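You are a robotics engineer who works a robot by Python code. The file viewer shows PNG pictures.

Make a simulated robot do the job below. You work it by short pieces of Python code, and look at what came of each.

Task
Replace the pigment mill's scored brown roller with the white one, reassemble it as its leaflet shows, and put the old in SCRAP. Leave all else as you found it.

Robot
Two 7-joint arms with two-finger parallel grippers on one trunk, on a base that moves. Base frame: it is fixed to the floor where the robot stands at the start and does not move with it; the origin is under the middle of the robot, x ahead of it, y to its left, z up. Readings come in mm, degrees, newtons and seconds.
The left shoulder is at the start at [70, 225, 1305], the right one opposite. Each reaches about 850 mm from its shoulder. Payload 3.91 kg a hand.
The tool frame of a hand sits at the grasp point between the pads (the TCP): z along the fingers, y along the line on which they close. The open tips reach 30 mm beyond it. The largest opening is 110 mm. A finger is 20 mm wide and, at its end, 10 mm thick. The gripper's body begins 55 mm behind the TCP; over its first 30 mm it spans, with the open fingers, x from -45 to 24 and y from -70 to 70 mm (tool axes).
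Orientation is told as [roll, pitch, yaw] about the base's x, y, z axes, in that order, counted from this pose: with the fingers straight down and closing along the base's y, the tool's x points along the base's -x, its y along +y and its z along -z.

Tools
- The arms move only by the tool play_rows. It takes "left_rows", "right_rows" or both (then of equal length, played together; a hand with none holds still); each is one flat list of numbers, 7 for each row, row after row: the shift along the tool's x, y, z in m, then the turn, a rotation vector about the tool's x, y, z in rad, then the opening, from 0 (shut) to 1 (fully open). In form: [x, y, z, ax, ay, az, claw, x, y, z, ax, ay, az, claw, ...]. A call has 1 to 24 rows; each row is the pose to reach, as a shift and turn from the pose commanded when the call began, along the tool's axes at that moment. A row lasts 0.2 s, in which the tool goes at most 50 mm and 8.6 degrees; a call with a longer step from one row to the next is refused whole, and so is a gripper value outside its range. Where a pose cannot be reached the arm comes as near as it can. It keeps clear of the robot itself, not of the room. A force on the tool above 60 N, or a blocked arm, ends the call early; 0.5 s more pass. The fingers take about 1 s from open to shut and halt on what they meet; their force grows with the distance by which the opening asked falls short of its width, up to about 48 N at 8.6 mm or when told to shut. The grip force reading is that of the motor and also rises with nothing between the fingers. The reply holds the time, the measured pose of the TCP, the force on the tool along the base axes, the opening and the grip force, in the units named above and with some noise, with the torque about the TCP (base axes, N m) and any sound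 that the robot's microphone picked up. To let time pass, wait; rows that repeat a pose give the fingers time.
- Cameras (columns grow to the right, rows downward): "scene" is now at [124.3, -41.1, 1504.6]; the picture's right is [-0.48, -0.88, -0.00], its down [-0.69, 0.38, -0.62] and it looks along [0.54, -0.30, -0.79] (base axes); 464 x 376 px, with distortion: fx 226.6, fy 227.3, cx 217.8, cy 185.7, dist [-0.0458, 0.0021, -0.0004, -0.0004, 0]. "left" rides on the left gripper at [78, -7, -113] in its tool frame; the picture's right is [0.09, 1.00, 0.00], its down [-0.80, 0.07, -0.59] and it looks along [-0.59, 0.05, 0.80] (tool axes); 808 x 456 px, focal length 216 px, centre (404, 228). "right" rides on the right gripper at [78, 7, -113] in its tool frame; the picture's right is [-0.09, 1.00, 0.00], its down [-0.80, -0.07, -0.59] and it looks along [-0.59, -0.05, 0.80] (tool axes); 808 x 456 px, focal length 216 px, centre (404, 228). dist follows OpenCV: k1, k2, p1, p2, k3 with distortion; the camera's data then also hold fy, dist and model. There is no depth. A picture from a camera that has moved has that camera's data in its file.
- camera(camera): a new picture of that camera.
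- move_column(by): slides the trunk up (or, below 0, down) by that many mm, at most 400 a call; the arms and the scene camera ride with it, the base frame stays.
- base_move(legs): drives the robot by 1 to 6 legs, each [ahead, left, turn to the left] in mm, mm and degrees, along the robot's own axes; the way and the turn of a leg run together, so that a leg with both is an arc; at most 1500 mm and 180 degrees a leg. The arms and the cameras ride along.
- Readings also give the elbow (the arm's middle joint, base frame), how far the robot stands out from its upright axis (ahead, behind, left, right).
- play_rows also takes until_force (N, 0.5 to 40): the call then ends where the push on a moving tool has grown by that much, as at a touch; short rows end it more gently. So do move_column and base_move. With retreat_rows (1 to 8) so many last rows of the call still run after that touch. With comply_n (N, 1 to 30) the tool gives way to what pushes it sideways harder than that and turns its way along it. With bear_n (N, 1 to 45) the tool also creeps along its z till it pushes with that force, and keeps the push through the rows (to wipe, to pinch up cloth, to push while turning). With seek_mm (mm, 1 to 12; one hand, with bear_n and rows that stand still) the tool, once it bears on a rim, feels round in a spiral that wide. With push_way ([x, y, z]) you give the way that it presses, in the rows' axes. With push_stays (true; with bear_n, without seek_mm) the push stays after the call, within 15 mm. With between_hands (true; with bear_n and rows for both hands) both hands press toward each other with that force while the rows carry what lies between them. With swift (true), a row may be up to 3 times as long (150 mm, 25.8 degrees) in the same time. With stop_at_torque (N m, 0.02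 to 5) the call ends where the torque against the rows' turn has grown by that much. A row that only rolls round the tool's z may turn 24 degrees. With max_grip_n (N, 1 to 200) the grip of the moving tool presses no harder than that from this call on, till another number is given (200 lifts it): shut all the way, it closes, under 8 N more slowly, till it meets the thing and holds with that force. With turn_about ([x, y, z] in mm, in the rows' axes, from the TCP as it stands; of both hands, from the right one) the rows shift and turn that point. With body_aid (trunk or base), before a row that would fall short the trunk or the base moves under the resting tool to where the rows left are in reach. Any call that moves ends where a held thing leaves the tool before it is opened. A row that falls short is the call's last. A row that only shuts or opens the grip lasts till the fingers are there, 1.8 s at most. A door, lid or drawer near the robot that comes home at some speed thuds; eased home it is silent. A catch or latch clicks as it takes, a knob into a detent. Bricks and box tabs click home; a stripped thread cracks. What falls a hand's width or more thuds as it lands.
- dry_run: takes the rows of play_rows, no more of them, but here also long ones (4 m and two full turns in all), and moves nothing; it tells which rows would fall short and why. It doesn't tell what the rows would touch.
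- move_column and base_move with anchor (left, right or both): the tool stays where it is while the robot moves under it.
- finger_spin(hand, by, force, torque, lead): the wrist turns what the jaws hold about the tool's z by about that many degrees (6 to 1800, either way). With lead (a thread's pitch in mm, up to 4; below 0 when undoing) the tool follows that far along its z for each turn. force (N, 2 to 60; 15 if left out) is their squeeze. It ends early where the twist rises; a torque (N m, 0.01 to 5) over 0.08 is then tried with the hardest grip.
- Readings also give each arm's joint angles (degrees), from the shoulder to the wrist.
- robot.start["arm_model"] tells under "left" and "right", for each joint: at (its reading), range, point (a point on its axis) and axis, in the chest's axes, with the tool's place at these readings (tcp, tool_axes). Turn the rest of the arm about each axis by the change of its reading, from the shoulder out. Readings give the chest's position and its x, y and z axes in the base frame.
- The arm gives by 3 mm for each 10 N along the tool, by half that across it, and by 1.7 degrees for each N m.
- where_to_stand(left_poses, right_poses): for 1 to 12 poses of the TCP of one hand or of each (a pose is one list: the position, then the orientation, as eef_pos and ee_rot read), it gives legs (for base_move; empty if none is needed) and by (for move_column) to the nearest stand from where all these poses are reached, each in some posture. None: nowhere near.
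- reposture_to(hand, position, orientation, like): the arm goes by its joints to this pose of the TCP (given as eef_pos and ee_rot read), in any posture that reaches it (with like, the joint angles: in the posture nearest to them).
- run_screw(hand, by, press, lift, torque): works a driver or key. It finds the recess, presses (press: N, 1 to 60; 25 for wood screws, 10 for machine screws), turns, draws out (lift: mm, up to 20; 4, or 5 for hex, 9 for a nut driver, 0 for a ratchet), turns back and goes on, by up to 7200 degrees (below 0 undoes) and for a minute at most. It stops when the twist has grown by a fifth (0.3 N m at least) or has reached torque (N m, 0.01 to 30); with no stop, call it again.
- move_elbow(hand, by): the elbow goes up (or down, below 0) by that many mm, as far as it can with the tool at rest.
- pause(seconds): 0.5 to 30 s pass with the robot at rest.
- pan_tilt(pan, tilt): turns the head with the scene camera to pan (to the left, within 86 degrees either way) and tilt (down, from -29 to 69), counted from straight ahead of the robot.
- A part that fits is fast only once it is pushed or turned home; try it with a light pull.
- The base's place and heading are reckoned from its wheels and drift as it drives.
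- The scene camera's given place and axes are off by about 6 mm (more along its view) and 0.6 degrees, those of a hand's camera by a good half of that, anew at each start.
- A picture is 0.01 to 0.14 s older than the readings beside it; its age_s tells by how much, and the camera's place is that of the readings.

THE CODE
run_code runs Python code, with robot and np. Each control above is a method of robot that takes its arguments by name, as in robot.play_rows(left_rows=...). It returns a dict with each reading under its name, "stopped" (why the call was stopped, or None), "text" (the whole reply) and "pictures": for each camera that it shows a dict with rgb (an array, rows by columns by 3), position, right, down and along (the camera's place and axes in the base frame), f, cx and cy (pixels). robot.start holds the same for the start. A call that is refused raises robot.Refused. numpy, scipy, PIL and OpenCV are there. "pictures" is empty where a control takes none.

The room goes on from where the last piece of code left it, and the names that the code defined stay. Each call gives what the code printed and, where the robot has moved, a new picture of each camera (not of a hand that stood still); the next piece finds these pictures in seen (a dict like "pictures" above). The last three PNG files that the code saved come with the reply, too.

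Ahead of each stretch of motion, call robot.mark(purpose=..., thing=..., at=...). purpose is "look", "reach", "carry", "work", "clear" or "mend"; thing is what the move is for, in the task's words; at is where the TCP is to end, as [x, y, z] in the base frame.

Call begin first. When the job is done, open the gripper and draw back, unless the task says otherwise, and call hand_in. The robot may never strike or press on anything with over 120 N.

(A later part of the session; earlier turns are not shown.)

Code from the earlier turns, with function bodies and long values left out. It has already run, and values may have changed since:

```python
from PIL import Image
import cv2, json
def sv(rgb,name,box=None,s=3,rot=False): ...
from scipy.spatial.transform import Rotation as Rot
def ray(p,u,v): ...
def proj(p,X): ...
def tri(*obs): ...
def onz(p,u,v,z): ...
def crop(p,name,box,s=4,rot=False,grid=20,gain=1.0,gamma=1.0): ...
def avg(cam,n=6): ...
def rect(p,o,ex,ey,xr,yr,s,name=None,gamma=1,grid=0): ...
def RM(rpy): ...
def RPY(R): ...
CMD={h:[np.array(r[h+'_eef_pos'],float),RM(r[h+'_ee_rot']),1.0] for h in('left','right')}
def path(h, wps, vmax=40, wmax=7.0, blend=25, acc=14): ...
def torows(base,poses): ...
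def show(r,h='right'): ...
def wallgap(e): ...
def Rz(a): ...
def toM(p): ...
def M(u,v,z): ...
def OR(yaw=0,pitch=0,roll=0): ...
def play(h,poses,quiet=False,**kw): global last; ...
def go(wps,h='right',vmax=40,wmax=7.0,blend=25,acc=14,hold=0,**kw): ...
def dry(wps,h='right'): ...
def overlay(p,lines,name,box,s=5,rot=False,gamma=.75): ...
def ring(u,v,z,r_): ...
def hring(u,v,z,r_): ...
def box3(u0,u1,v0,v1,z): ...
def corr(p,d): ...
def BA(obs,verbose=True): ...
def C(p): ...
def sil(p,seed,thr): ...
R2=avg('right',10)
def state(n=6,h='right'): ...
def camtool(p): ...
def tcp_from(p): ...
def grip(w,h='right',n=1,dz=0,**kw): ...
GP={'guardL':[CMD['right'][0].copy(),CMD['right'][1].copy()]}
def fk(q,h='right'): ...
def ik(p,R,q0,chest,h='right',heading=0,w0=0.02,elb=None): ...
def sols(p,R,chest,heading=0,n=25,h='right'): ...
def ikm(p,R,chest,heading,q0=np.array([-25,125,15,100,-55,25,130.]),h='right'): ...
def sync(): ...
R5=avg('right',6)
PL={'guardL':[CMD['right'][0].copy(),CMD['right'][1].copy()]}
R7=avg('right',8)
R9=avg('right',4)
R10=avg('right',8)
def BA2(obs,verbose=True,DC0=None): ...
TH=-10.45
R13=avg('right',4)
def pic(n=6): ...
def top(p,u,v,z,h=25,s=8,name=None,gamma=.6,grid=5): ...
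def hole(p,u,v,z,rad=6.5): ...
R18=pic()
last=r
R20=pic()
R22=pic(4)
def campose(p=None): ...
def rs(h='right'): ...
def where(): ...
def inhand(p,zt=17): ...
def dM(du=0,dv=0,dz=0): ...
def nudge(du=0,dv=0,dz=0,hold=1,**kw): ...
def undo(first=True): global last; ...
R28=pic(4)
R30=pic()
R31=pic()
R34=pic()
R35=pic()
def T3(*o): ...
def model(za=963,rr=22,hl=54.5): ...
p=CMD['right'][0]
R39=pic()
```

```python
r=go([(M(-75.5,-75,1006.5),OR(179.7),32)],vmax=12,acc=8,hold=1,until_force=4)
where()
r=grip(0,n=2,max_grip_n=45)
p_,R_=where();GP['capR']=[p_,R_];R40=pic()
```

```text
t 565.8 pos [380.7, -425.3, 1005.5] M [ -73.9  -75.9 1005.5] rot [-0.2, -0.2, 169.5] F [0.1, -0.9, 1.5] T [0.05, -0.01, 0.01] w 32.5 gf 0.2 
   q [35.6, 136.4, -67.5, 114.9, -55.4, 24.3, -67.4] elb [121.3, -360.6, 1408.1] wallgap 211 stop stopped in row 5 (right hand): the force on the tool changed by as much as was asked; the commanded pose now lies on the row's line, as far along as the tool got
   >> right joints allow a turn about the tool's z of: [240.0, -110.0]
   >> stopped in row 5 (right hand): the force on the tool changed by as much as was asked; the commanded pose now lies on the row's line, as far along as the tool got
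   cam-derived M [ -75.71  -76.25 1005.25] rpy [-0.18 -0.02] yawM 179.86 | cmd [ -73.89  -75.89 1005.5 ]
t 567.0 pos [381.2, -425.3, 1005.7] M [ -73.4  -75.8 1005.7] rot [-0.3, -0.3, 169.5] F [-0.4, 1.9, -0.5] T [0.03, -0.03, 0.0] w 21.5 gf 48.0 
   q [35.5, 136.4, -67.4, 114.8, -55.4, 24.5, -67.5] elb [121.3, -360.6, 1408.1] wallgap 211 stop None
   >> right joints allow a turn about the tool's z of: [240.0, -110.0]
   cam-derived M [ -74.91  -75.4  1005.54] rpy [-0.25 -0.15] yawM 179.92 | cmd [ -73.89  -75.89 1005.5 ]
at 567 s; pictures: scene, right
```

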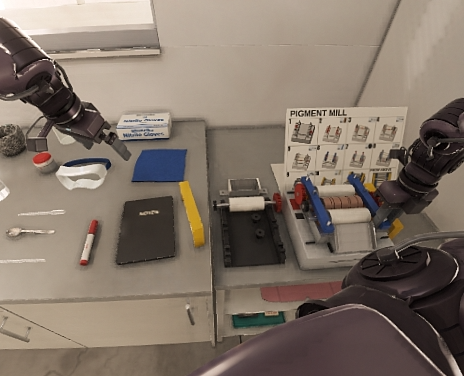

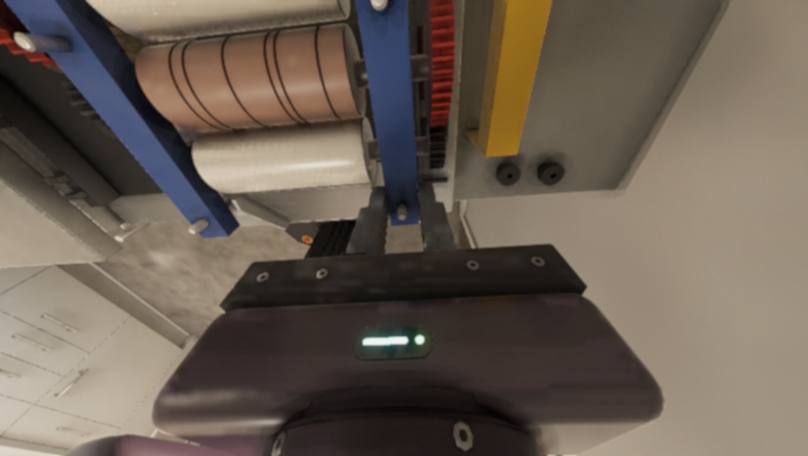

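```python
robot.mark(purpose="carry",thing="right cap",at=list(M(-55,-222,882)))
p=CMD['right'][0]
r=go([(p+[0,0,32],)],vmax=7,acc=5,until_force=10,hold=2)
where();R41=pic()
a=np.hstack([cv2.resize(q['rgb'][0:250,340:460],None,fx=4,fy=4,interpolation=cv2.INTER_CUBIC) for q in(R40,R41)]);Image.fromarray(a).save('a.png')
```

```text
t 569.0 pos [380.5, -425.6, 1035.9] M [ -74.   -76.2 1035.9] rot [-0.2, -0.3, 169.4] F [0.3, 0.1, -1.6] T [0.0, 0.1, 0.02] w 21.5 gf 48.0 
   q [35.1, 139.8, -63.7, 115.1, -58.3, 28.4, -68.1] elb [110.7, -351.0, 1417.4] wallgap 218 stop None
   >> right joints allow a turn about the tool's z of: [240.0, -110.0]
   cam-derived M [ -75.79  -77.03 1036.27] rpy [-0.17 -0.18] yawM 179.84 | cmd [ -73.89  -75.89 1037.5 ]
at 569 s; pictures: scene, right, a.png
```

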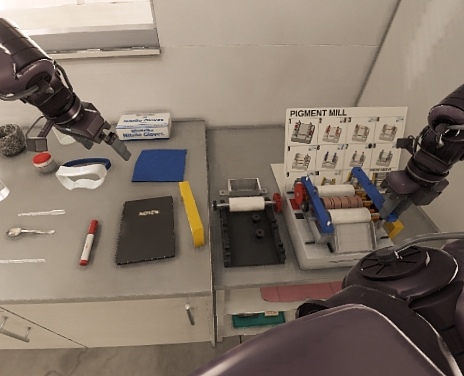

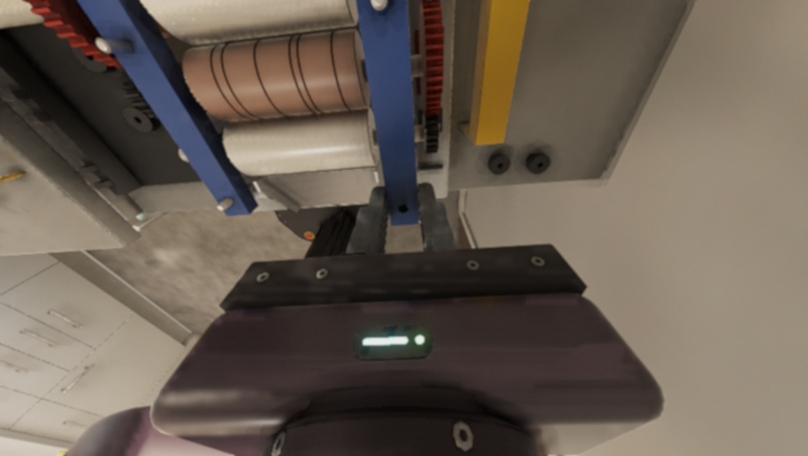

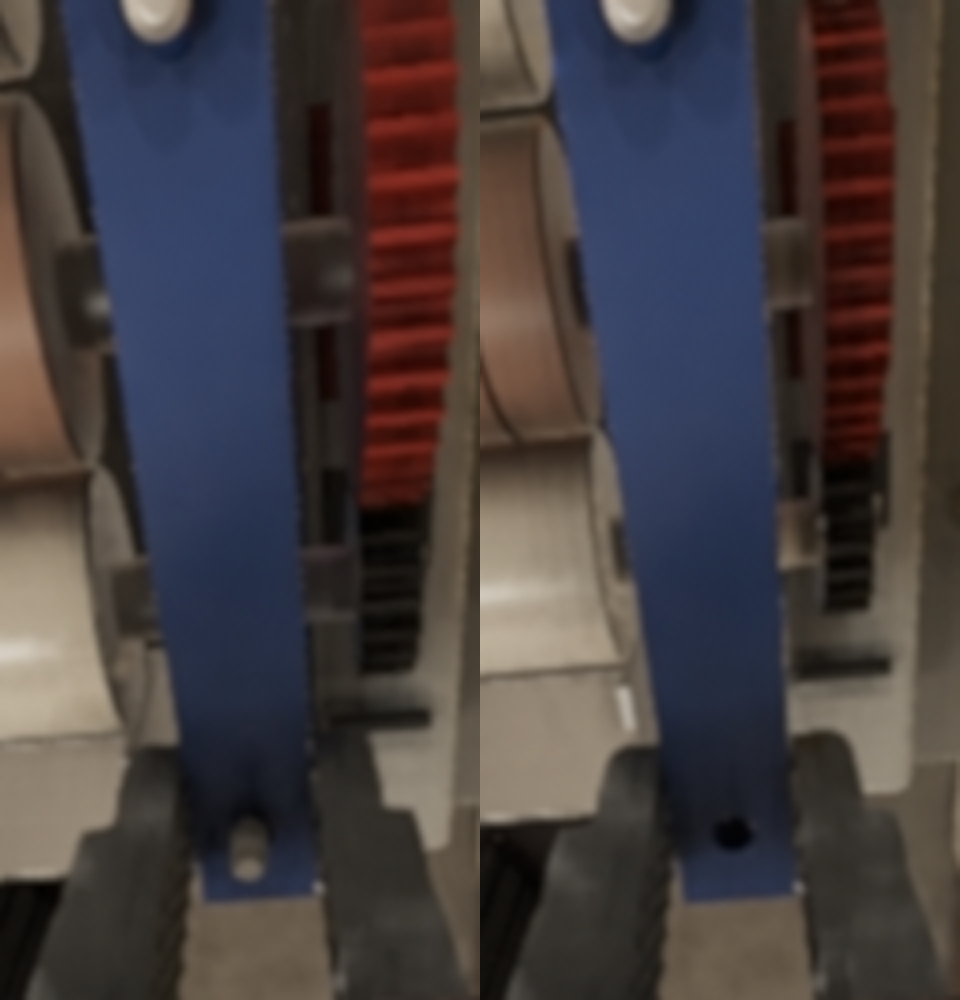

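```python
rs();p=CMD['right'][0]
r=go([(p+[0,0,14],),(M(-60,-226,1035),OR(180)),(M(-60,-226,898),OR(180))],blend=30,acc=10,hold=1)
where();R42=pic(4)
p=CMD['right'][0]
r=go([(p+[0,0,-25],)],vmax=8,until_force=3)
rs();where();R43=pic(4)
```

```text
t 571.7 pos [368.3, -575.4, 899.6] M [ -58.9 -225.8  899.6] rot [0.1, 0.0, 169.5] F [0.7, 0.5, -2.2] T [0.01, 0.12, -0.02] w 21.5 gf 47.5 
   q [35.2, 116.6, -88.1, 80.1, -43.1, 28.7, -84.7] elb [183.0, -400.7, 1330.8] wallgap 183 stop None
   >> right joints allow a turn about the tool's z of: [280.0, -150.0]
   cam-derived M [ -60.74 -225.18  900.05] rpy [ 0.11 -0.05] yawM 179.94 | cmd [ -60. -226.  898.]
t 573.2 pos [368.1, -572.9, 884.4] M [ -59.5 -223.3  884.4] rot [0.0, 0.0, 169.5] F [0.0, 0.3, 0.4] T [0.06, 0.16, -0.02] w 21.5 gf 48.1 
   q [35.4, 114.6, -89.9, 79.1, -41.1, 28.2, -83.9] elb [186.5, -401.2, 1320.7] wallgap 184 stop stopped in row 4 (right hand): the force on the tool changed by as much as was asked; the commanded pose now lies on the row's line, as far along as the tool got
   >> right joints allow a turn about the tool's z of: [280.0, -150.0]
   >> stopped in row 4 (right hand): the force on the tool changed by as much as was asked; the commanded pose now lies on the row's line, as far along as the tool got
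   cam-derived M [ -58.6  -224.35  884.57] rpy [-0.   -0.05] yawM 179.86 | cmd [ -58.6  -224.35  884.57]
at 573 s; pictures: scene, right
```

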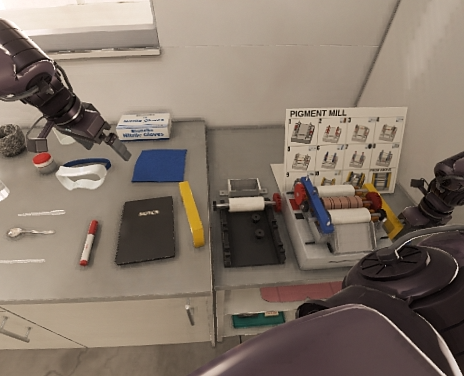

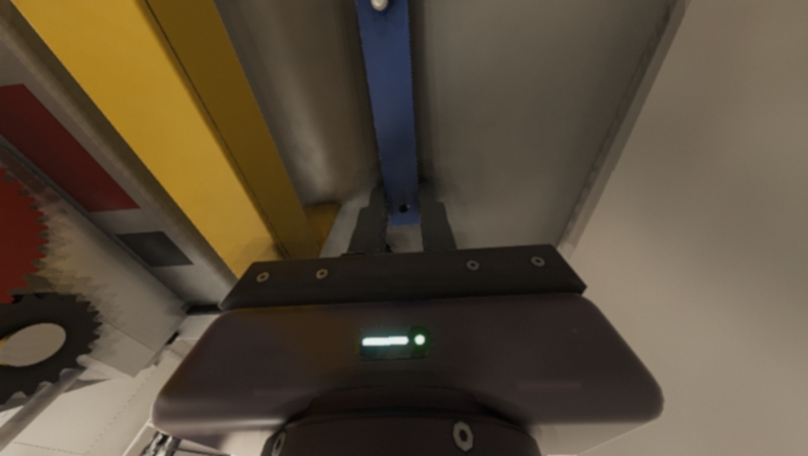

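```python
PL['capR']=[CMD['right'][0].copy(),CMD['right'][1].copy()]
robot.mark(purpose="clear",thing="right cap",at=list(M(-59,-224,960)))
r=grip(33,n=2,dz=0.2)
R44=pic(4)
robot.mark(purpose="reach",thing="left cap",at=list(M(-75,75,1007)))
p=CMD['right'][0]
r=go([(p+[0,0,165],),(M(-75,75,1062),OR(180),34),(M(-75,75,1036),OR(180),34)],blend=45,acc=10,hold=2)
where();R45=pic()
_=rect(C(R45),M(0,0,986),-Rz(TH)[:,1],-Rz(TH)[:,0],(-125,125),(-40,110),6,'a.png',gamma=.7,grid=5)
```

```text
t 574.2 pos [368.4, -573.3, 884.3] M [ -59.1 -223.7  884.3] rot [0.0, -0.1, 169.5] F [0.3, -0.6, 0.0] T [0.0, 0.03, 0.01] w 32.5 gf 0.1 
   q [35.3, 114.4, -89.8, 78.9, -41.2, 28.2, -83.9] elb [189.8, -402.7, 1321.7] wallgap 183 stop None
   >> right joints allow a turn about the tool's z of: [280.0, -150.0]
t 577.9 pos [403.9, -276.4, 1035.1] M [ -78.1   74.7 1035.1] rot [0.1, 0.2, 169.9] F [-0.4, 0.1, 0.4] T [-0.02, 0.01, -0.03] w 32.5 gf 0.1 
   q [37.6, 129.7, -44.4, 133.6, -68.1, 21.5, -40.7] elb [139.6, -372.4, 1387.2] wallgap 203 stop None
   >> right joints allow a turn about the tool's z of: [210.0, -130.0]
   cam-derived M [ -76.94   75.78 1035.6 ] rpy [0.13 0.21] yawM 180.31 | cmd [ -75.   75. 1036.]
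at 578 s; pictures: scene, right, a.png
```

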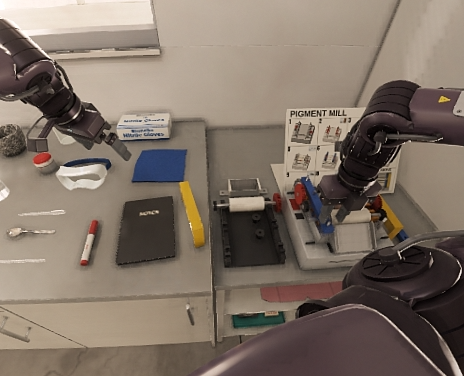

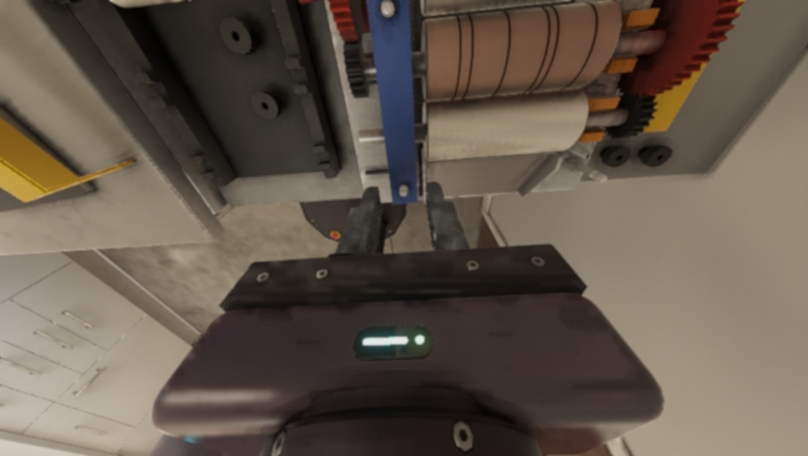

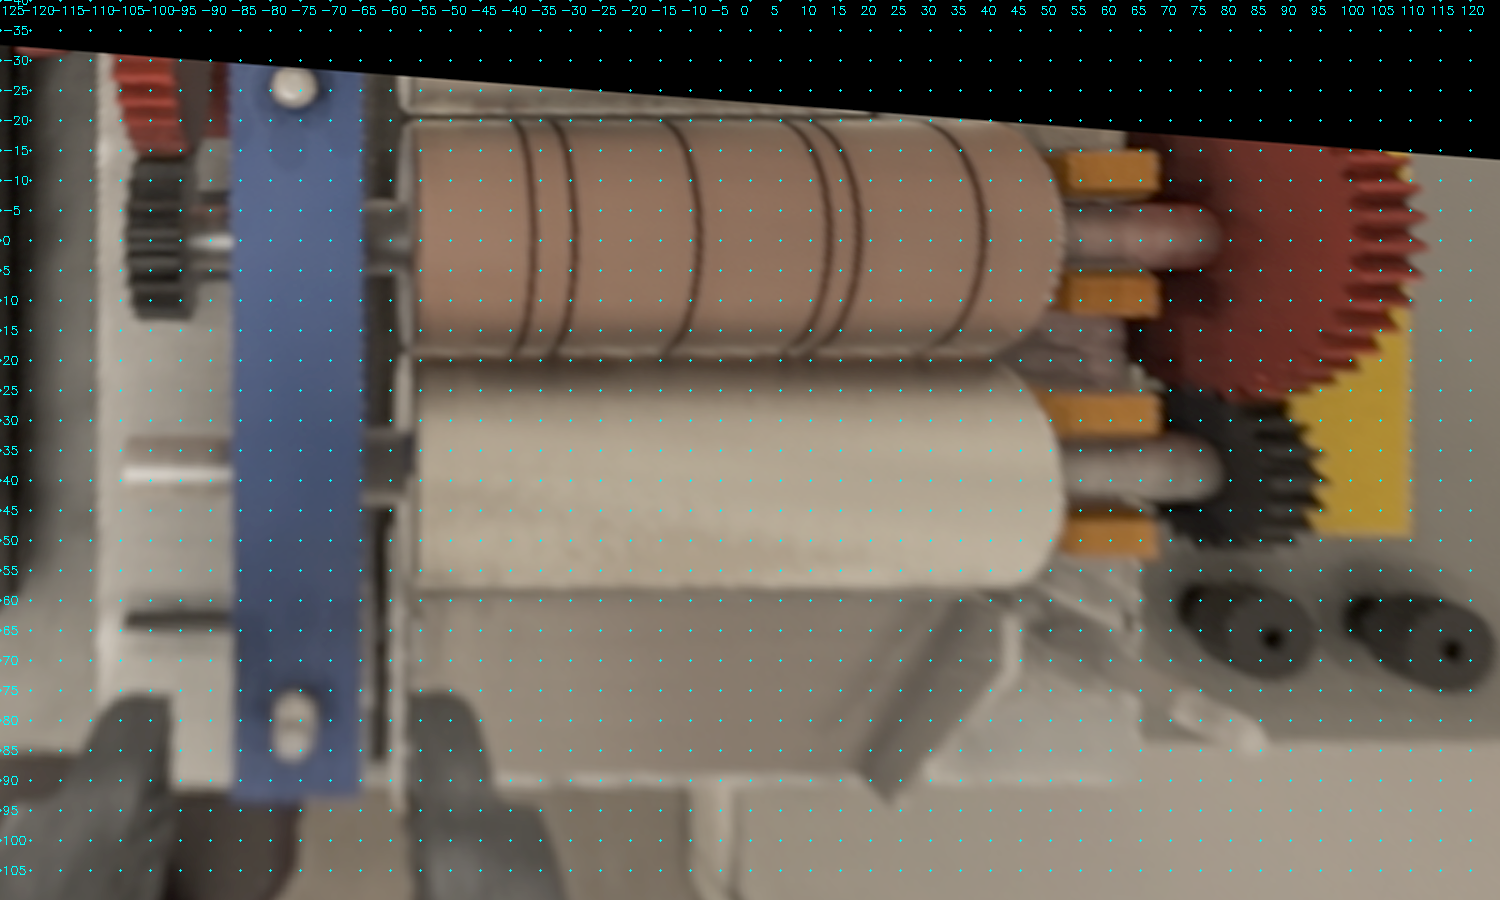

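```python
r=go([(M(-74.5,74.8,1007.5),OR(179.8),32)],vmax=12,acc=8,hold=1,until_force=4)
where()
r=grip(0,n=2,max_grip_n=45)
p_,R_=where();GP['capL']=[p_,R_];R46=pic()
robot.mark(purpose="carry",thing="left cap",at=list(M(-60,-270,885)))
p=CMD['right'][0]
r=go([(p+[0,0,32],)],vmax=7,acc=5,until_force=10,hold=1)
where();R47=pic()
a=np.hstack([cv2.resize(q['rgb'][0:250,340:460],None,fx=4,fy=4,interpolation=cv2.INTER_CUBIC) for q in(R46,R47)]);Image.fromarray(a).save('a.png')
dry([(M(-75,75,1055),),(M(-60,-268,1040),),(M(-60,-268,882),)])
```

```text
t 579.7 pos [405.7, -277.3, 1007.3] M [ -76.1   74.2 1007.3] rot [0.0, 0.1, 169.4] F [-0.6, -0.1, 0.7] T [-0.01, -0.01, 0.03] w 32.5 gf 0.0 
   q [36.1, 127.2, -48.8, 133.1, -64.8, 16.7, -40.3] elb [152.1, -380.9, 1379.9] wallgap 197 stop None
   >> right joints allow a turn about the tool's z of: [210.0, -140.0]
   cam-derived M [ -76.58   74.05 1005.86] rpy [-0.    0.03] yawM 179.91 | cmd [ -74.5   74.8 1007.5]
t 580.7 pos [405.9, -277.5, 1005.6] M [ -75.9   74.  1005.6] rot [0.0, 0.0, 169.5] F [-0.2, 0.9, 0.7] T [0.03, -0.04, -0.01] w 21.7 gf 48.0 
   q [36.0, 127.1, -48.9, 132.9, -64.8, 16.7, -40.4] elb [156.0, -380.6, 1379.7] wallgap 198 stop None
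   >> right joints allow a turn about the tool's z of: [210.0, -140.0]
   cam-derived M [ -75.66   74.03 1004.69] rpy [ 0.02 -0.07] yawM 179.89 | cmd [ -74.5   74.8 1007.5]
t 582.6 pos [406.2, -277.6, 1038.5] M [ -75.6   74.  1038.5] rot [0.0, 0.0, 169.4] F [-0.8, 0.6, -1.7] T [0.06, 0.15, 0.0] w 21.7 gf 47.9 
   q [37.4, 130.0, -44.0, 133.2, -68.5, 22.3, -40.6] elb [140.0, -376.6, 1387.5] wallgap 199 stop None
   >> right joints allow a turn about the tool's z of: [210.0, -130.0]
   cam-derived M [ -77.95   74.2  1038.94] rpy [ 0.1  -0.19] yawM 179.83 | cmd [ -74.5   74.8 1039.5]
every row is in reach
at 583 s; pictures: scene, right, a.png
```

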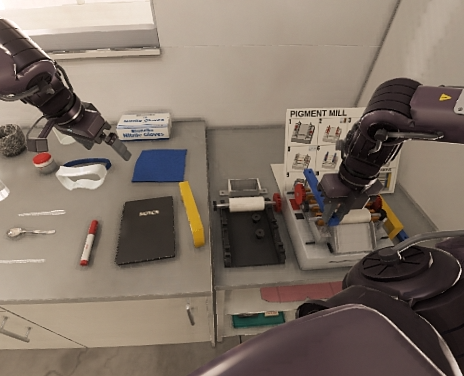

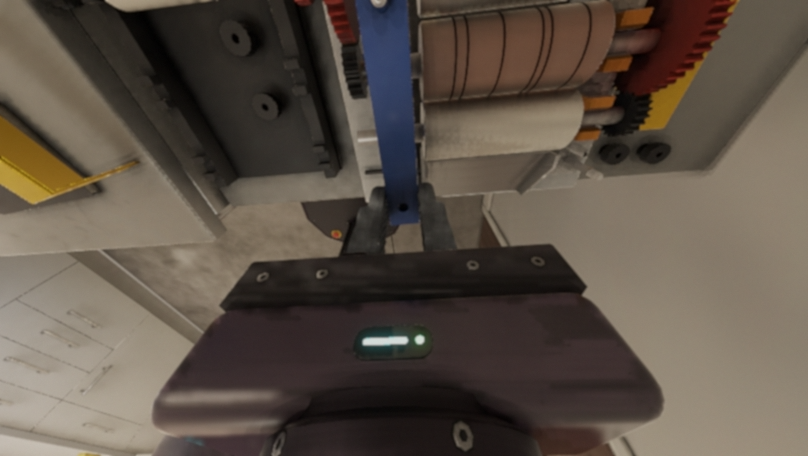

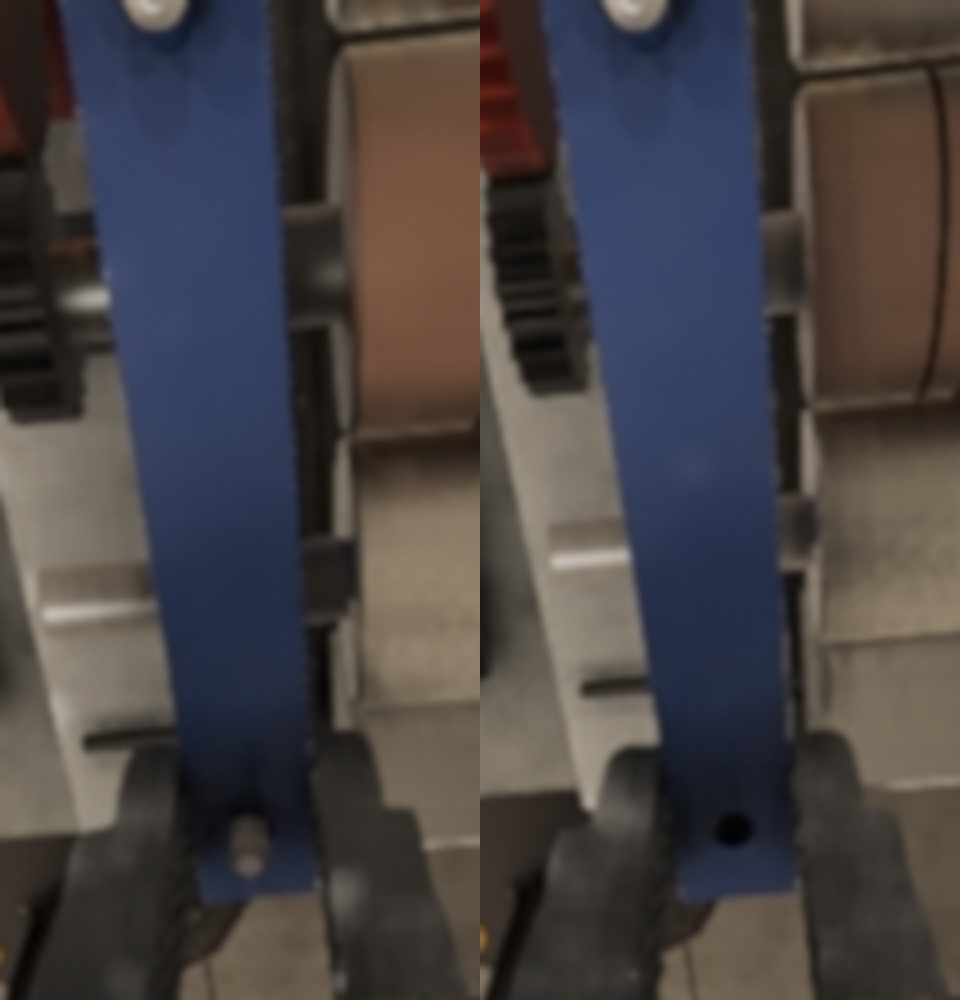

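```python
rs();p=CMD['right'][0]
r=go([(p+[0,0,16],),(M(-62,-271,1045),OR(180)),(M(-62,-271,898),OR(180))],blend=30,acc=10,hold=1)
where();R48=pic(4)
p=CMD['right'][0]
r=go([(p+[0,0,-25],)],vmax=8,until_force=3)
rs();where();R49=pic(4)
```

```text
t 586.4 pos [362.4, -619.4, 896.4] M [ -56.7 -270.1  896.4] rot [-0.1, 0.5, 169.9] F [-0.3, -0.6, -2.2] T [0.02, 0.11, -0.02] w 21.7 gf 47.7 
   q [36.0, 111.9, -92.0, 67.8, -42.2, 34.7, -90.3] elb [196.0, -407.4, 1309.3] wallgap 179 stop None
   >> right joints allow a turn about the tool's z of: [290.0, -160.0]
   cam-derived M [ -58.41 -271.5   896.69] rpy [0.01 0.53] yawM 180.38 | cmd [ -62. -271.  898.]
t 587.8 pos [360.0, -620.8, 884.4] M [ -58.8 -271.9  884.4] rot [-0.1, 0.5, 169.9] F [1.0, 0.6, -2.0] T [-0.01, 0.14, 0.02] w 21.7 gf 48.6 
   q [36.5, 110.5, -94.0, 67.1, -40.2, 34.5, -89.3] elb [200.0, -409.2, 1304.3] wallgap 178 stop stopped in row 4 (right hand): the force on the tool changed by as much as was asked; the commanded pose now lies on the row's line, as far along as the tool got
   >> right joints allow a turn about the tool's z of: [290.0, -150.0]
   >> stopped in row 4 (right hand): the force on the tool changed by as much as was asked; the commanded pose now lies on the row's line, as far along as the tool got
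   cam-derived M [ -58.85 -271.25  884.95] rpy [0.08 0.47] yawM 180.28 | cmd [ -58.85 -271.25  884.95]
at 588 s; pictures: scene, right
```

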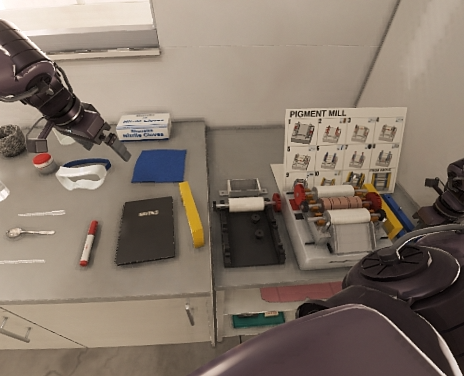

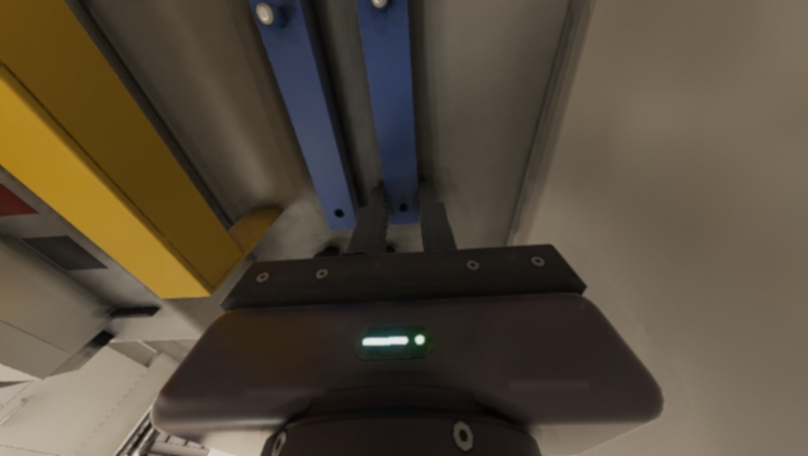

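```python
PL['capL']=[CMD['right'][0].copy(),CMD['right'][1].copy()]
robot.mark(purpose="clear",thing="left cap",at=list(M(-59,-271,960)))
r=grip(33,n=2,dz=0.0)
R50=pic(4)
robot.mark(purpose="reach",thing="brown roller",at=list(M(0,-102,1002)))
p=CMD['right'][0]
r=go([(p+[0,0,160],),(M(0,-102,1058),OR(180),26),(M(0,-102,1034),OR(180),24)],blend=45,acc=10,hold=2)
where();R51=pic(10)
_=rect(C(R51),M(0,0,975),-Rz(TH)[:,1],-Rz(TH)[:,0],(-125,125),(-100,60),6,'a.png',gamma=.7,grid=5)
crop(R51,'b.png',(300,0,480,260),5,gamma=.7,grid=10)
```

```text
t 588.5 pos [359.6, -621.0, 883.6] M [ -59.1 -272.2  883.6] rot [-0.1, 0.4, 169.9] F [0.0, -0.1, -0.6] T [0.0, 0.0, 0.02] w 32.7 gf 0.1 
   q [36.5, 110.3, -94.0, 66.9, -40.2, 34.6, -89.4] elb [201.4, -406.4, 1302.8] wallgap 181 stop None
   >> right joints allow a turn about the tool's z of: [290.0, -150.0]
t 591.8 pos [451.2, -463.2, 1032.8] M [   2.3 -100.4 1032.8] rot [0.0, 0.1, 169.7] F [0.4, 0.3, 0.4] T [-0.04, 0.02, -0.02] w 23.6 gf 0.0 
   q [26.1, 126.7, -54.2, 96.3, -63.4, 29.7, -72.9] elb [178.1, -371.9, 1388.6] wallgap 211 stop None
   >> right joints allow a turn about the tool's z of: [250.0, -130.0]
   cam-derived M [   1.62 -100.88 1033.04] rpy [0.03 0.04] yawM 180.02 | cmd [   0. -102. 1034.]
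at 592 s; pictures: scene, right, a.png, b.png
```

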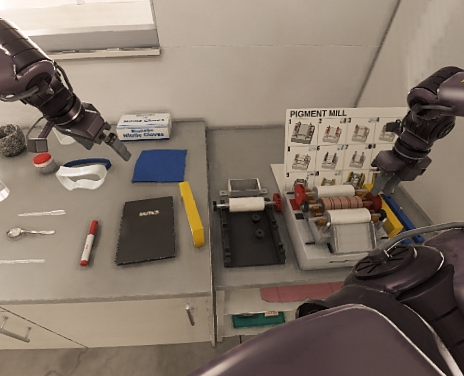

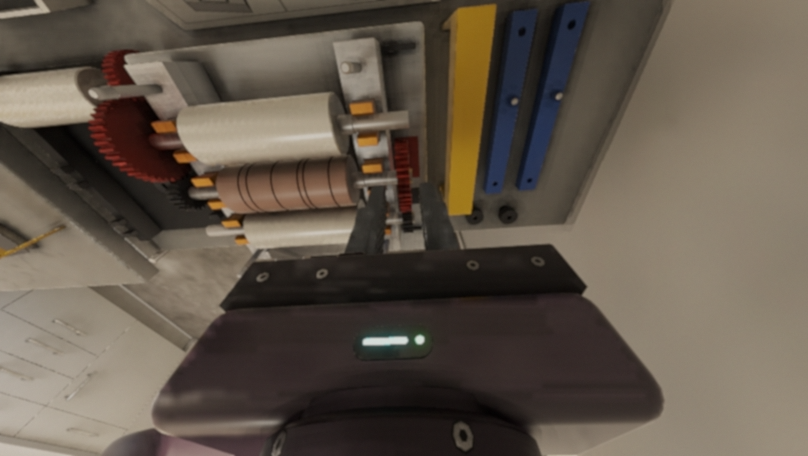

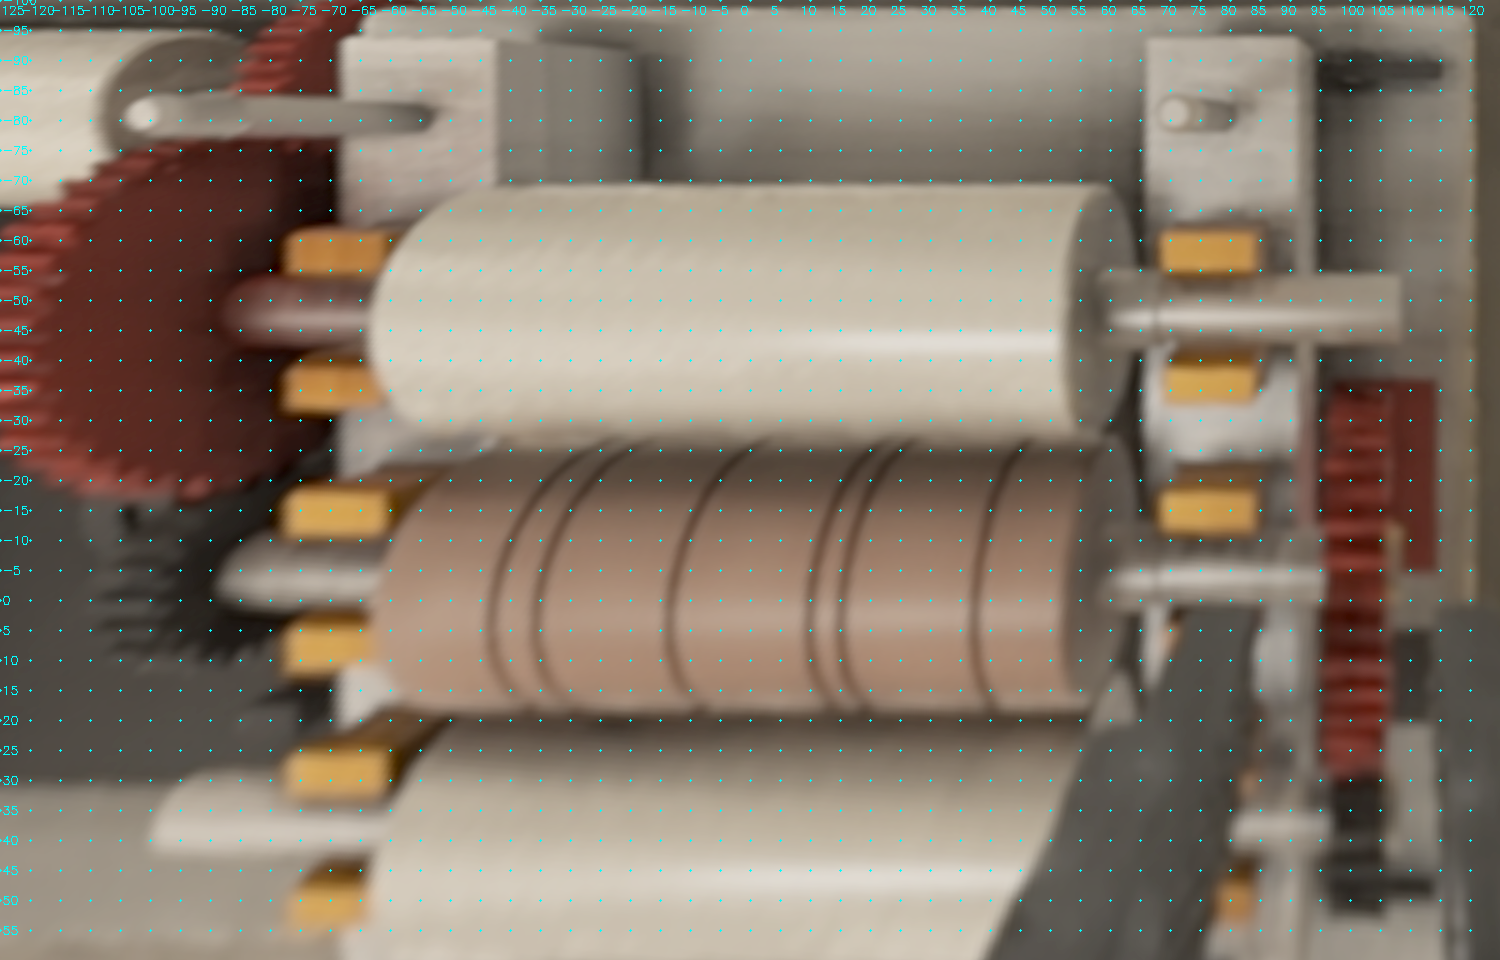

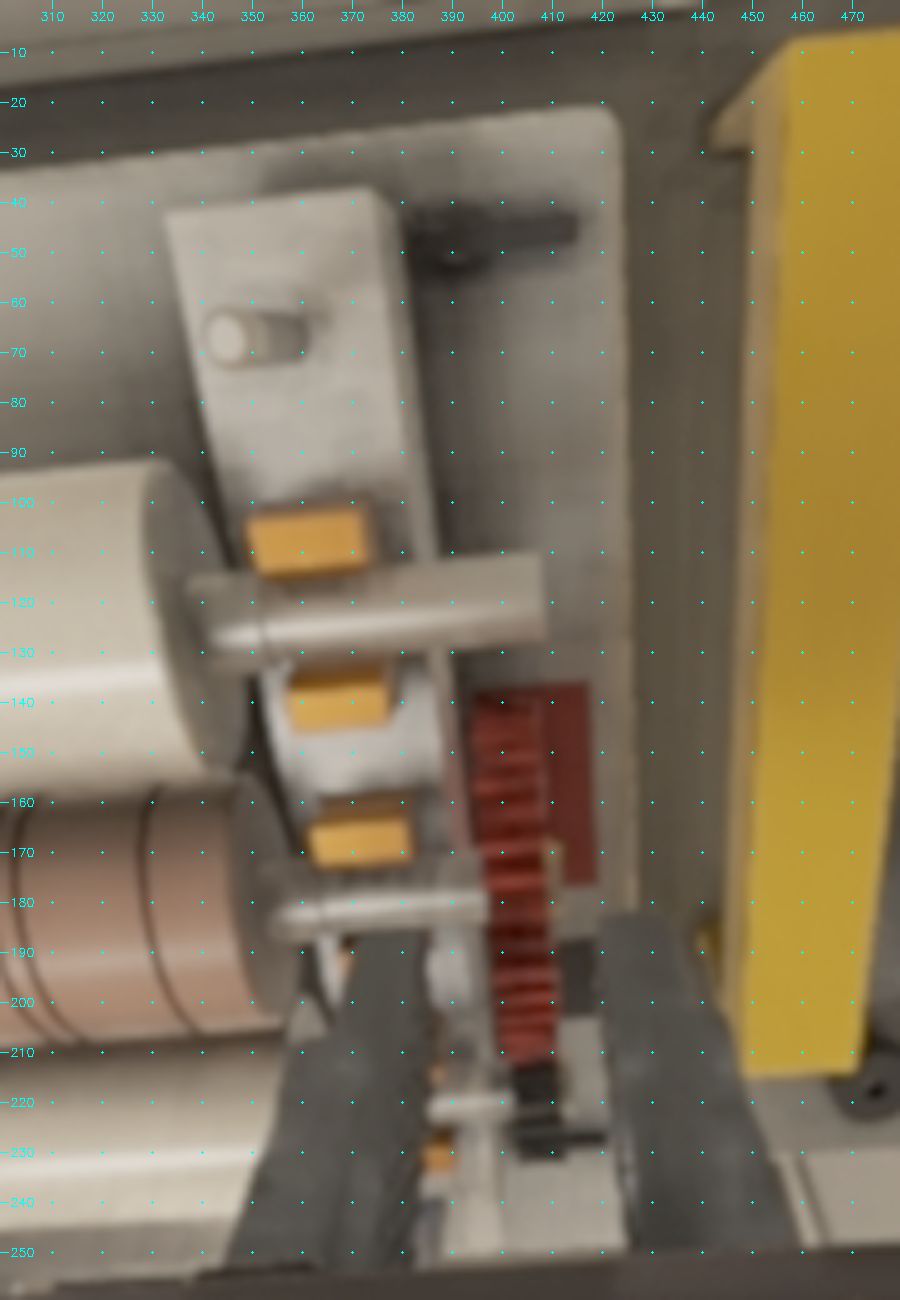

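```python
r=go([(M(-1.2,-102,1022),OR(180),18),(M(-1.2,-102,1000),OR(180),17)],vmax=10,acc=8,hold=1,until_force=4,blend=3)
where()
r=grip(0,n=2,max_grip_n=200)
p_,R_=where();GP['old']=[p_,R_];R52=pic()
crop(R52,'a.png',(60,60,480,260),3.6,gamma=.7,grid=20)
```

```text
t 594.0 pos [448.1, -464.6, 1001.5] M [  -0.5 -102.3 1001.5] rot [-0.1, 0.0, 169.7] F [0.9, -0.9, 0.1] T [0.01, 0.0, 0.0] w 17.8 gf 0.5 
   q [26.8, 124.2, -58.0, 96.7, -59.9, 27.0, -71.8] elb [183.3, -379.3, 1379.4] wallgap 204 stop stopped in row 6 (right hand): the force on the tool changed by as much as was asked; the commanded pose now lies on the row's line, as far along as the tool got
   >> right joints allow a turn about the tool's z of: [250.0, -130.0]
   >> stopped in row 6 (right hand): the force on the tool changed by as much as was asked; the commanded pose now lies on the row's line, as far along as the tool got
   cam-derived M [  -0.56 -101.39 1000.33] rpy [-0.08 -0.09] yawM 180.08 | cmd [  -0.48 -102.32 1001.5 ]
t 595.0 pos [448.6, -464.4, 1001.5] M [  -0.  -102.  1001.5] rot [-0.1, 0.0, 169.6] F [1.5, 0.7, 1.2] T [-0.03, -0.06, -0.06] w 9.4 gf 48.0 
   q [26.7, 124.2, -57.9, 96.7, -60.0, 26.9, -71.7] elb [185.1, -379.8, 1379.5] wallgap 204 stop None
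   >> right joints allow a turn about the tool's z of: [250.0, -130.0]
   cam-derived M [  -0.08 -101.08 1000.42] rpy [-0.05 -0.08] yawM 180.01 | cmd [  -0.48 -102.32 1001.5 ]
at 595 s; pictures: scene, right, a.png
```

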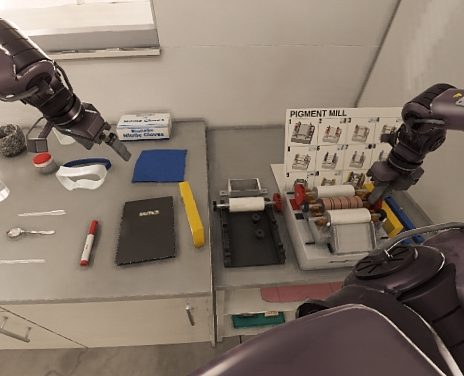

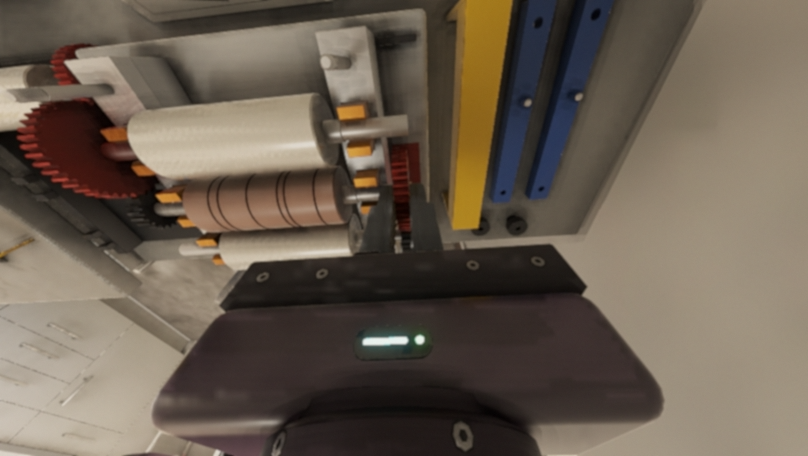

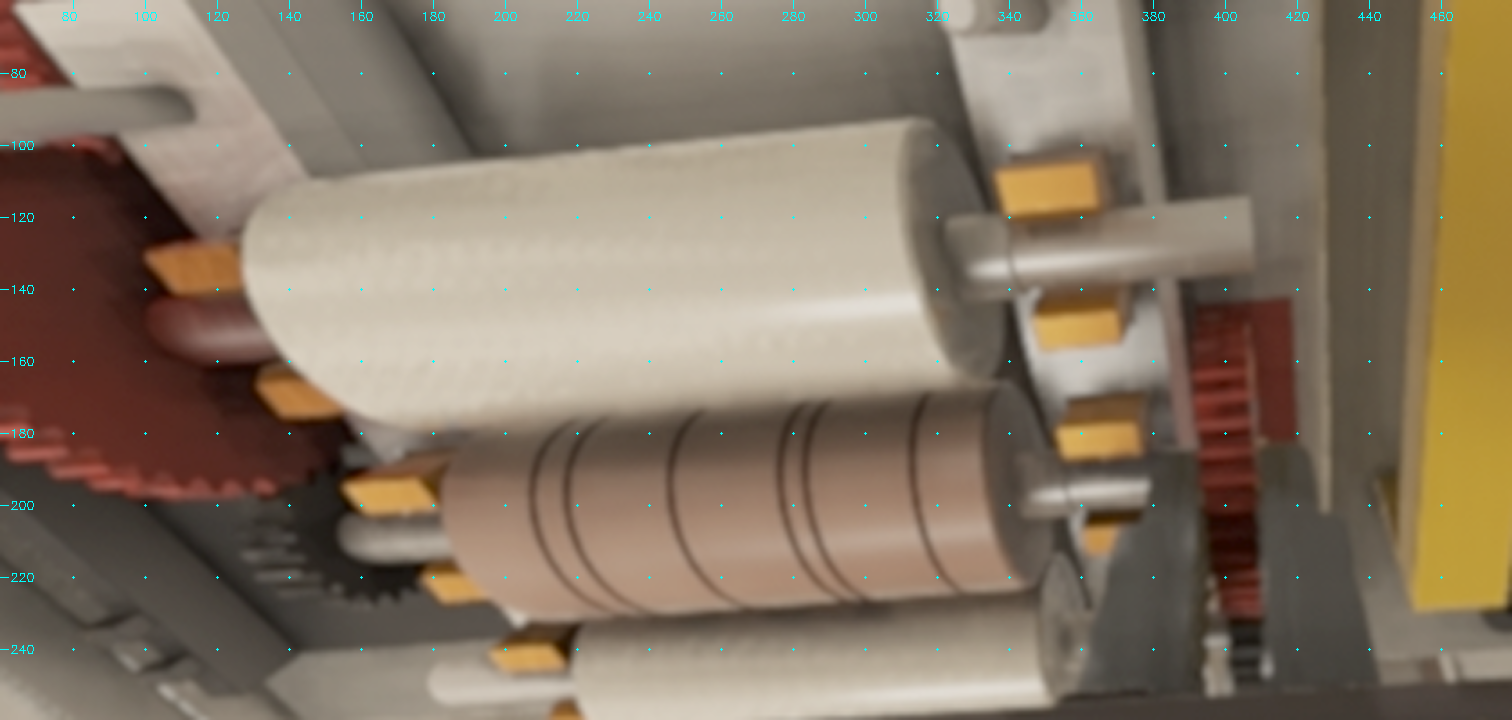

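```python
UX=Rz(TH)[:,0];VX=Rz(TH)[:,1]
def turned(p,R,axis,deg,piv):
    Q=Rot.from_rotvec(np.array(axis)*np.radians(deg)).as_matrix();return piv+Q@(p-piv),Q@R
robot.mark(purpose="carry",thing="brown roller",at=list(M(-80,147,926)))
p,R,g=CMD['right']
p1,R1_=turned(p,R,UX,1.5,p+[0,0,-25]);
r=go([(p1+[0,0,10],R1_)],vmax=4,acc=3,until_force=15,hold=3)
where();print('T(M)',Rz(TH).T@last['right_torque'],last.get('right_mean force'))
R53=pic()
crop(R53,'a.png',(60,60,480,260),3.6,gamma=.7,grid=20)
S6=avg('scene');crop(S6,'b.png',(280,160,420,270),9,gamma=.8,grid=10)
```

```text
t 596.6 pos [448.6, -465.4, 1008.7] M [   0.2 -103.  1008.7] rot [0.0, -0.3, 169.3] F [0.1, 0.4, -8.8] T [-0.75, 0.15, -0.02] w 9.4 gf 48.2 
   q [26.6, 125.0, -57.2, 97.0, -60.8, 27.5, -71.6] elb [184.2, -380.5, 1382.1] wallgap 203 stop None
   >> right joints allow a turn about the tool's z of: [250.0, -130.0]
   cam-derived M [  -0.15 -102.28 1009.94] rpy [ 0.07 -0.25] yawM 179.78 | cmd [  -0.48 -102.97 1011.49]
T(M) [-0.76  0.01 -0.02] [0.65, -0.22, -8.19]
at 597 s; pictures: scene, right, a.png, b.png
```

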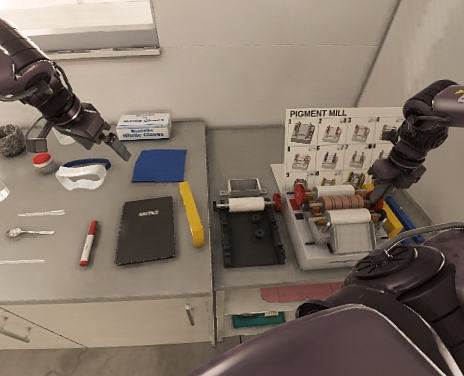

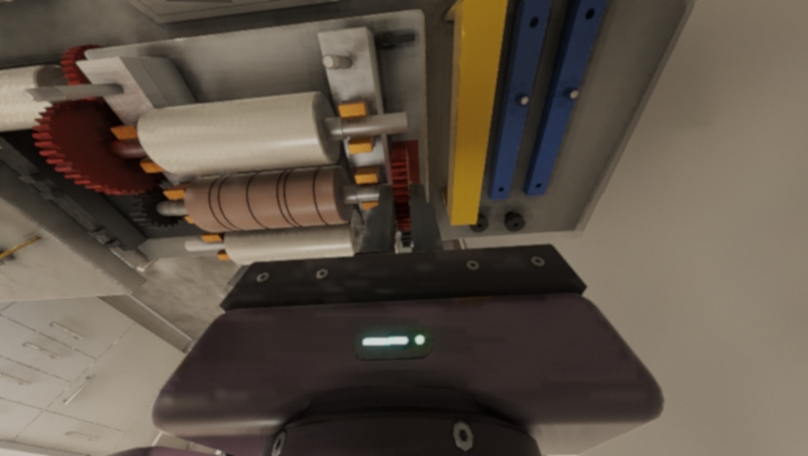

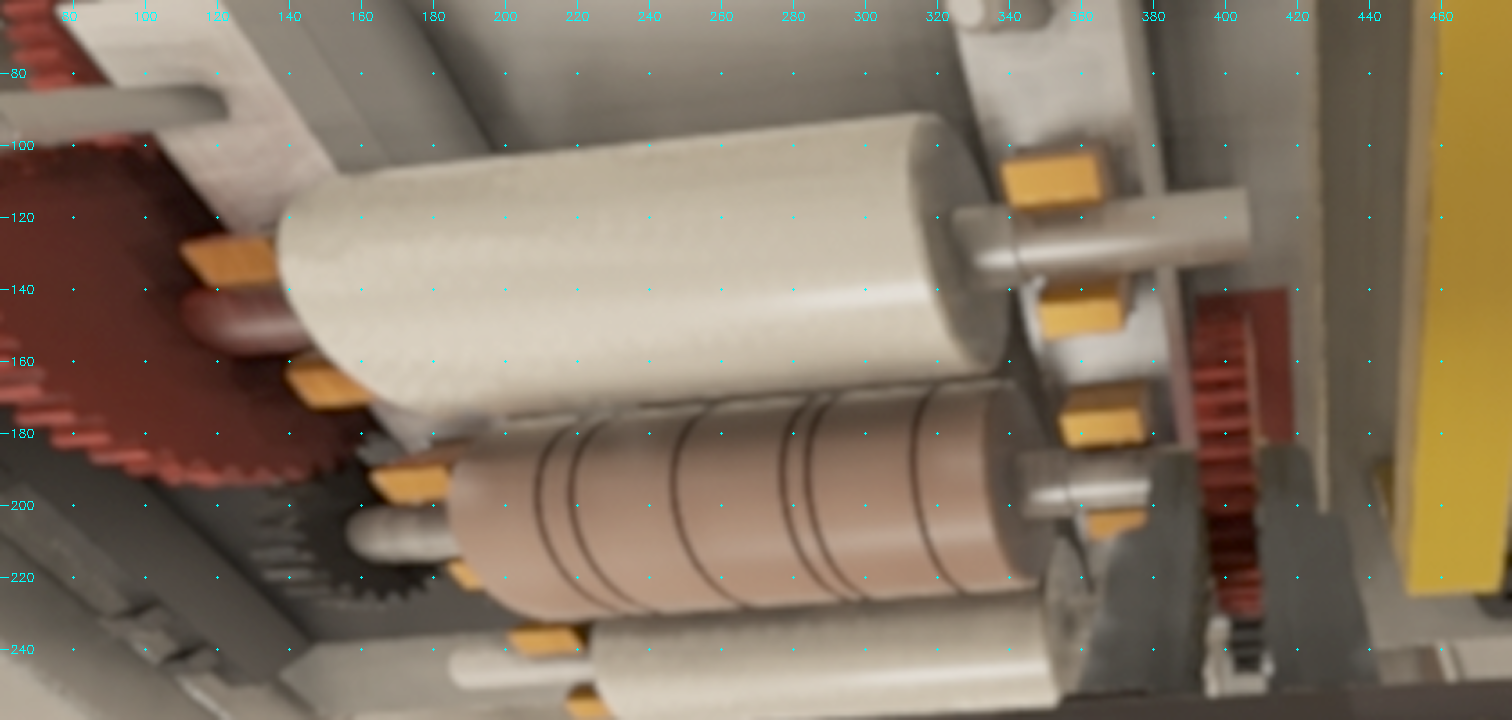

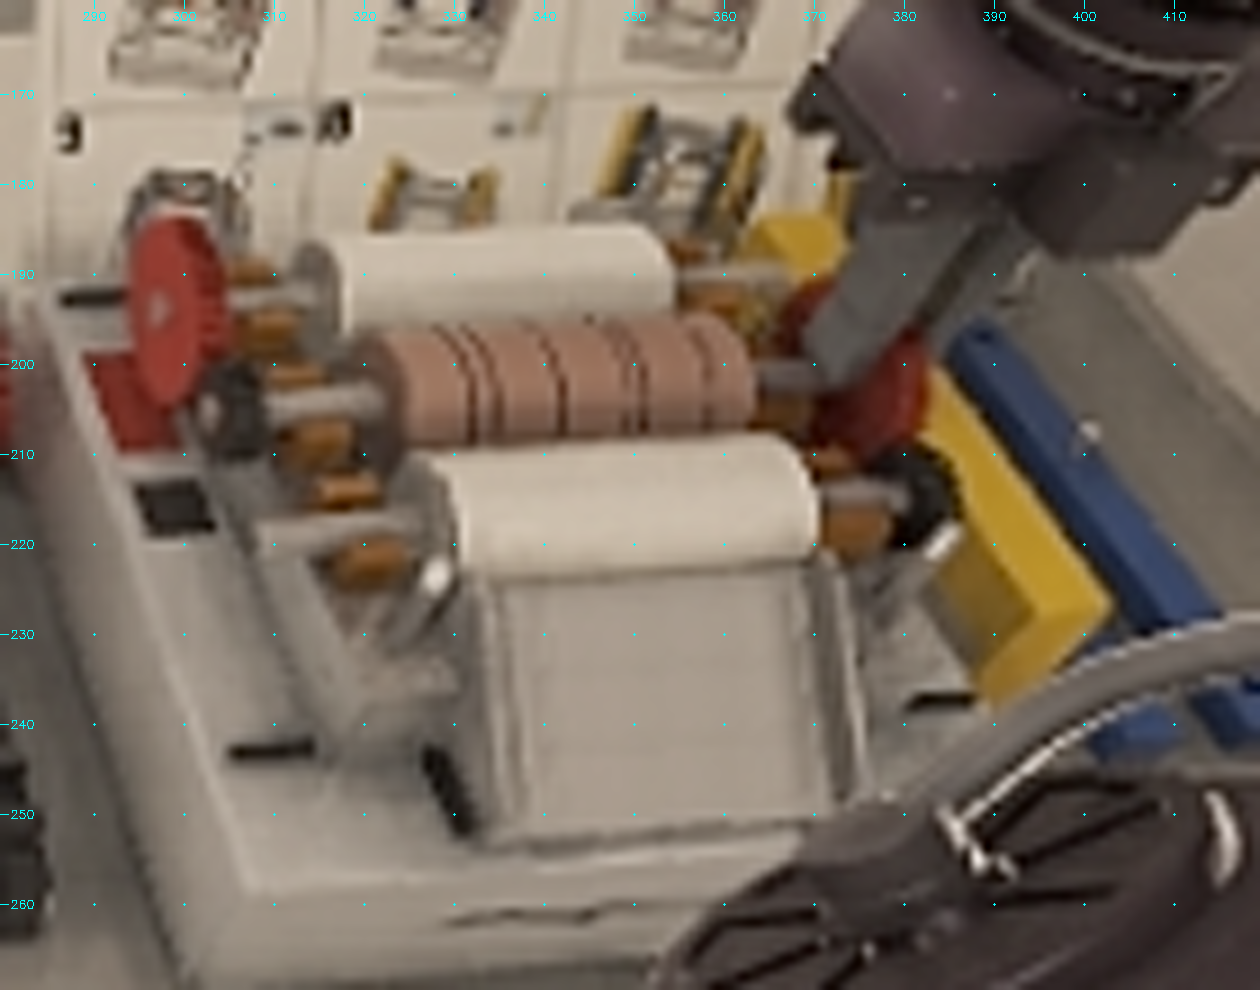

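```python
p,R,g=CMD['right']
r=go([(p+[0,0,30],)],vmax=8,acc=4,until_force=6)
if not r['stopped']:
    p=CMD['right'][0]
    r=go([(M(0,-103,1088),),(M(-80.5,144,1088),),(M(-80.5,144,975),)],vmax=26,acc=6,blend=30,hold=2)
where();print('T(M)',Rz(TH).T@last['right_torque'])
R54=pic()
crop(R54,'a.png',(60,20,560,260),3.1,gamma=.6,grid=20)
_=rect(C(R54),M(0,0,888),-Rz(TH)[:,1],-Rz(TH)[:,0],(-390,-100),(-30,140),5,'b.png',gamma=.55,grid=10)
```

```text
t 598.5 pos [451.2, -464.6, 1039.7] M [   2.6 -101.8 1039.7] rot [-1.5, -0.2, 169.4] F [0.6, 0.2, -7.9] T [-0.77, 0.13, 0.0] w 9.4 gf 47.8 
   q [26.0, 127.6, -54.1, 95.6, -63.6, 32.3, -73.8] elb [175.1, -369.6, 1395.1] wallgap 212 stop None
   >> right joints allow a turn about the tool's z of: [250.0, -120.0]
t 603.9 pos [413.8, -205.0, 973.8] M [-81.3 146.8 973.8] rot [-1.3, -0.3, 169.6] F [-0.6, 0.1, -8.3] T [-0.71, 0.13, 0.01] w 9.4 gf 47.4 
   q [23.0, 116.4, -37.3, 136.9, -63.1, 8.7, -26.1] elb [211.9, -389.0, 1364.0] wallgap 200 stop None
   >> right joints allow a turn about the tool's z of: [200.0, -150.0]
   cam-derived M [-82.5  146.05 974.2 ] rpy [-1.43 -0.14] yawM 180.02 | cmd [-80.5 144.  975. ]
T(M) [-0.72 -0.    0.01]
at 604 s; pictures: scene, right, a.png, b.png
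```

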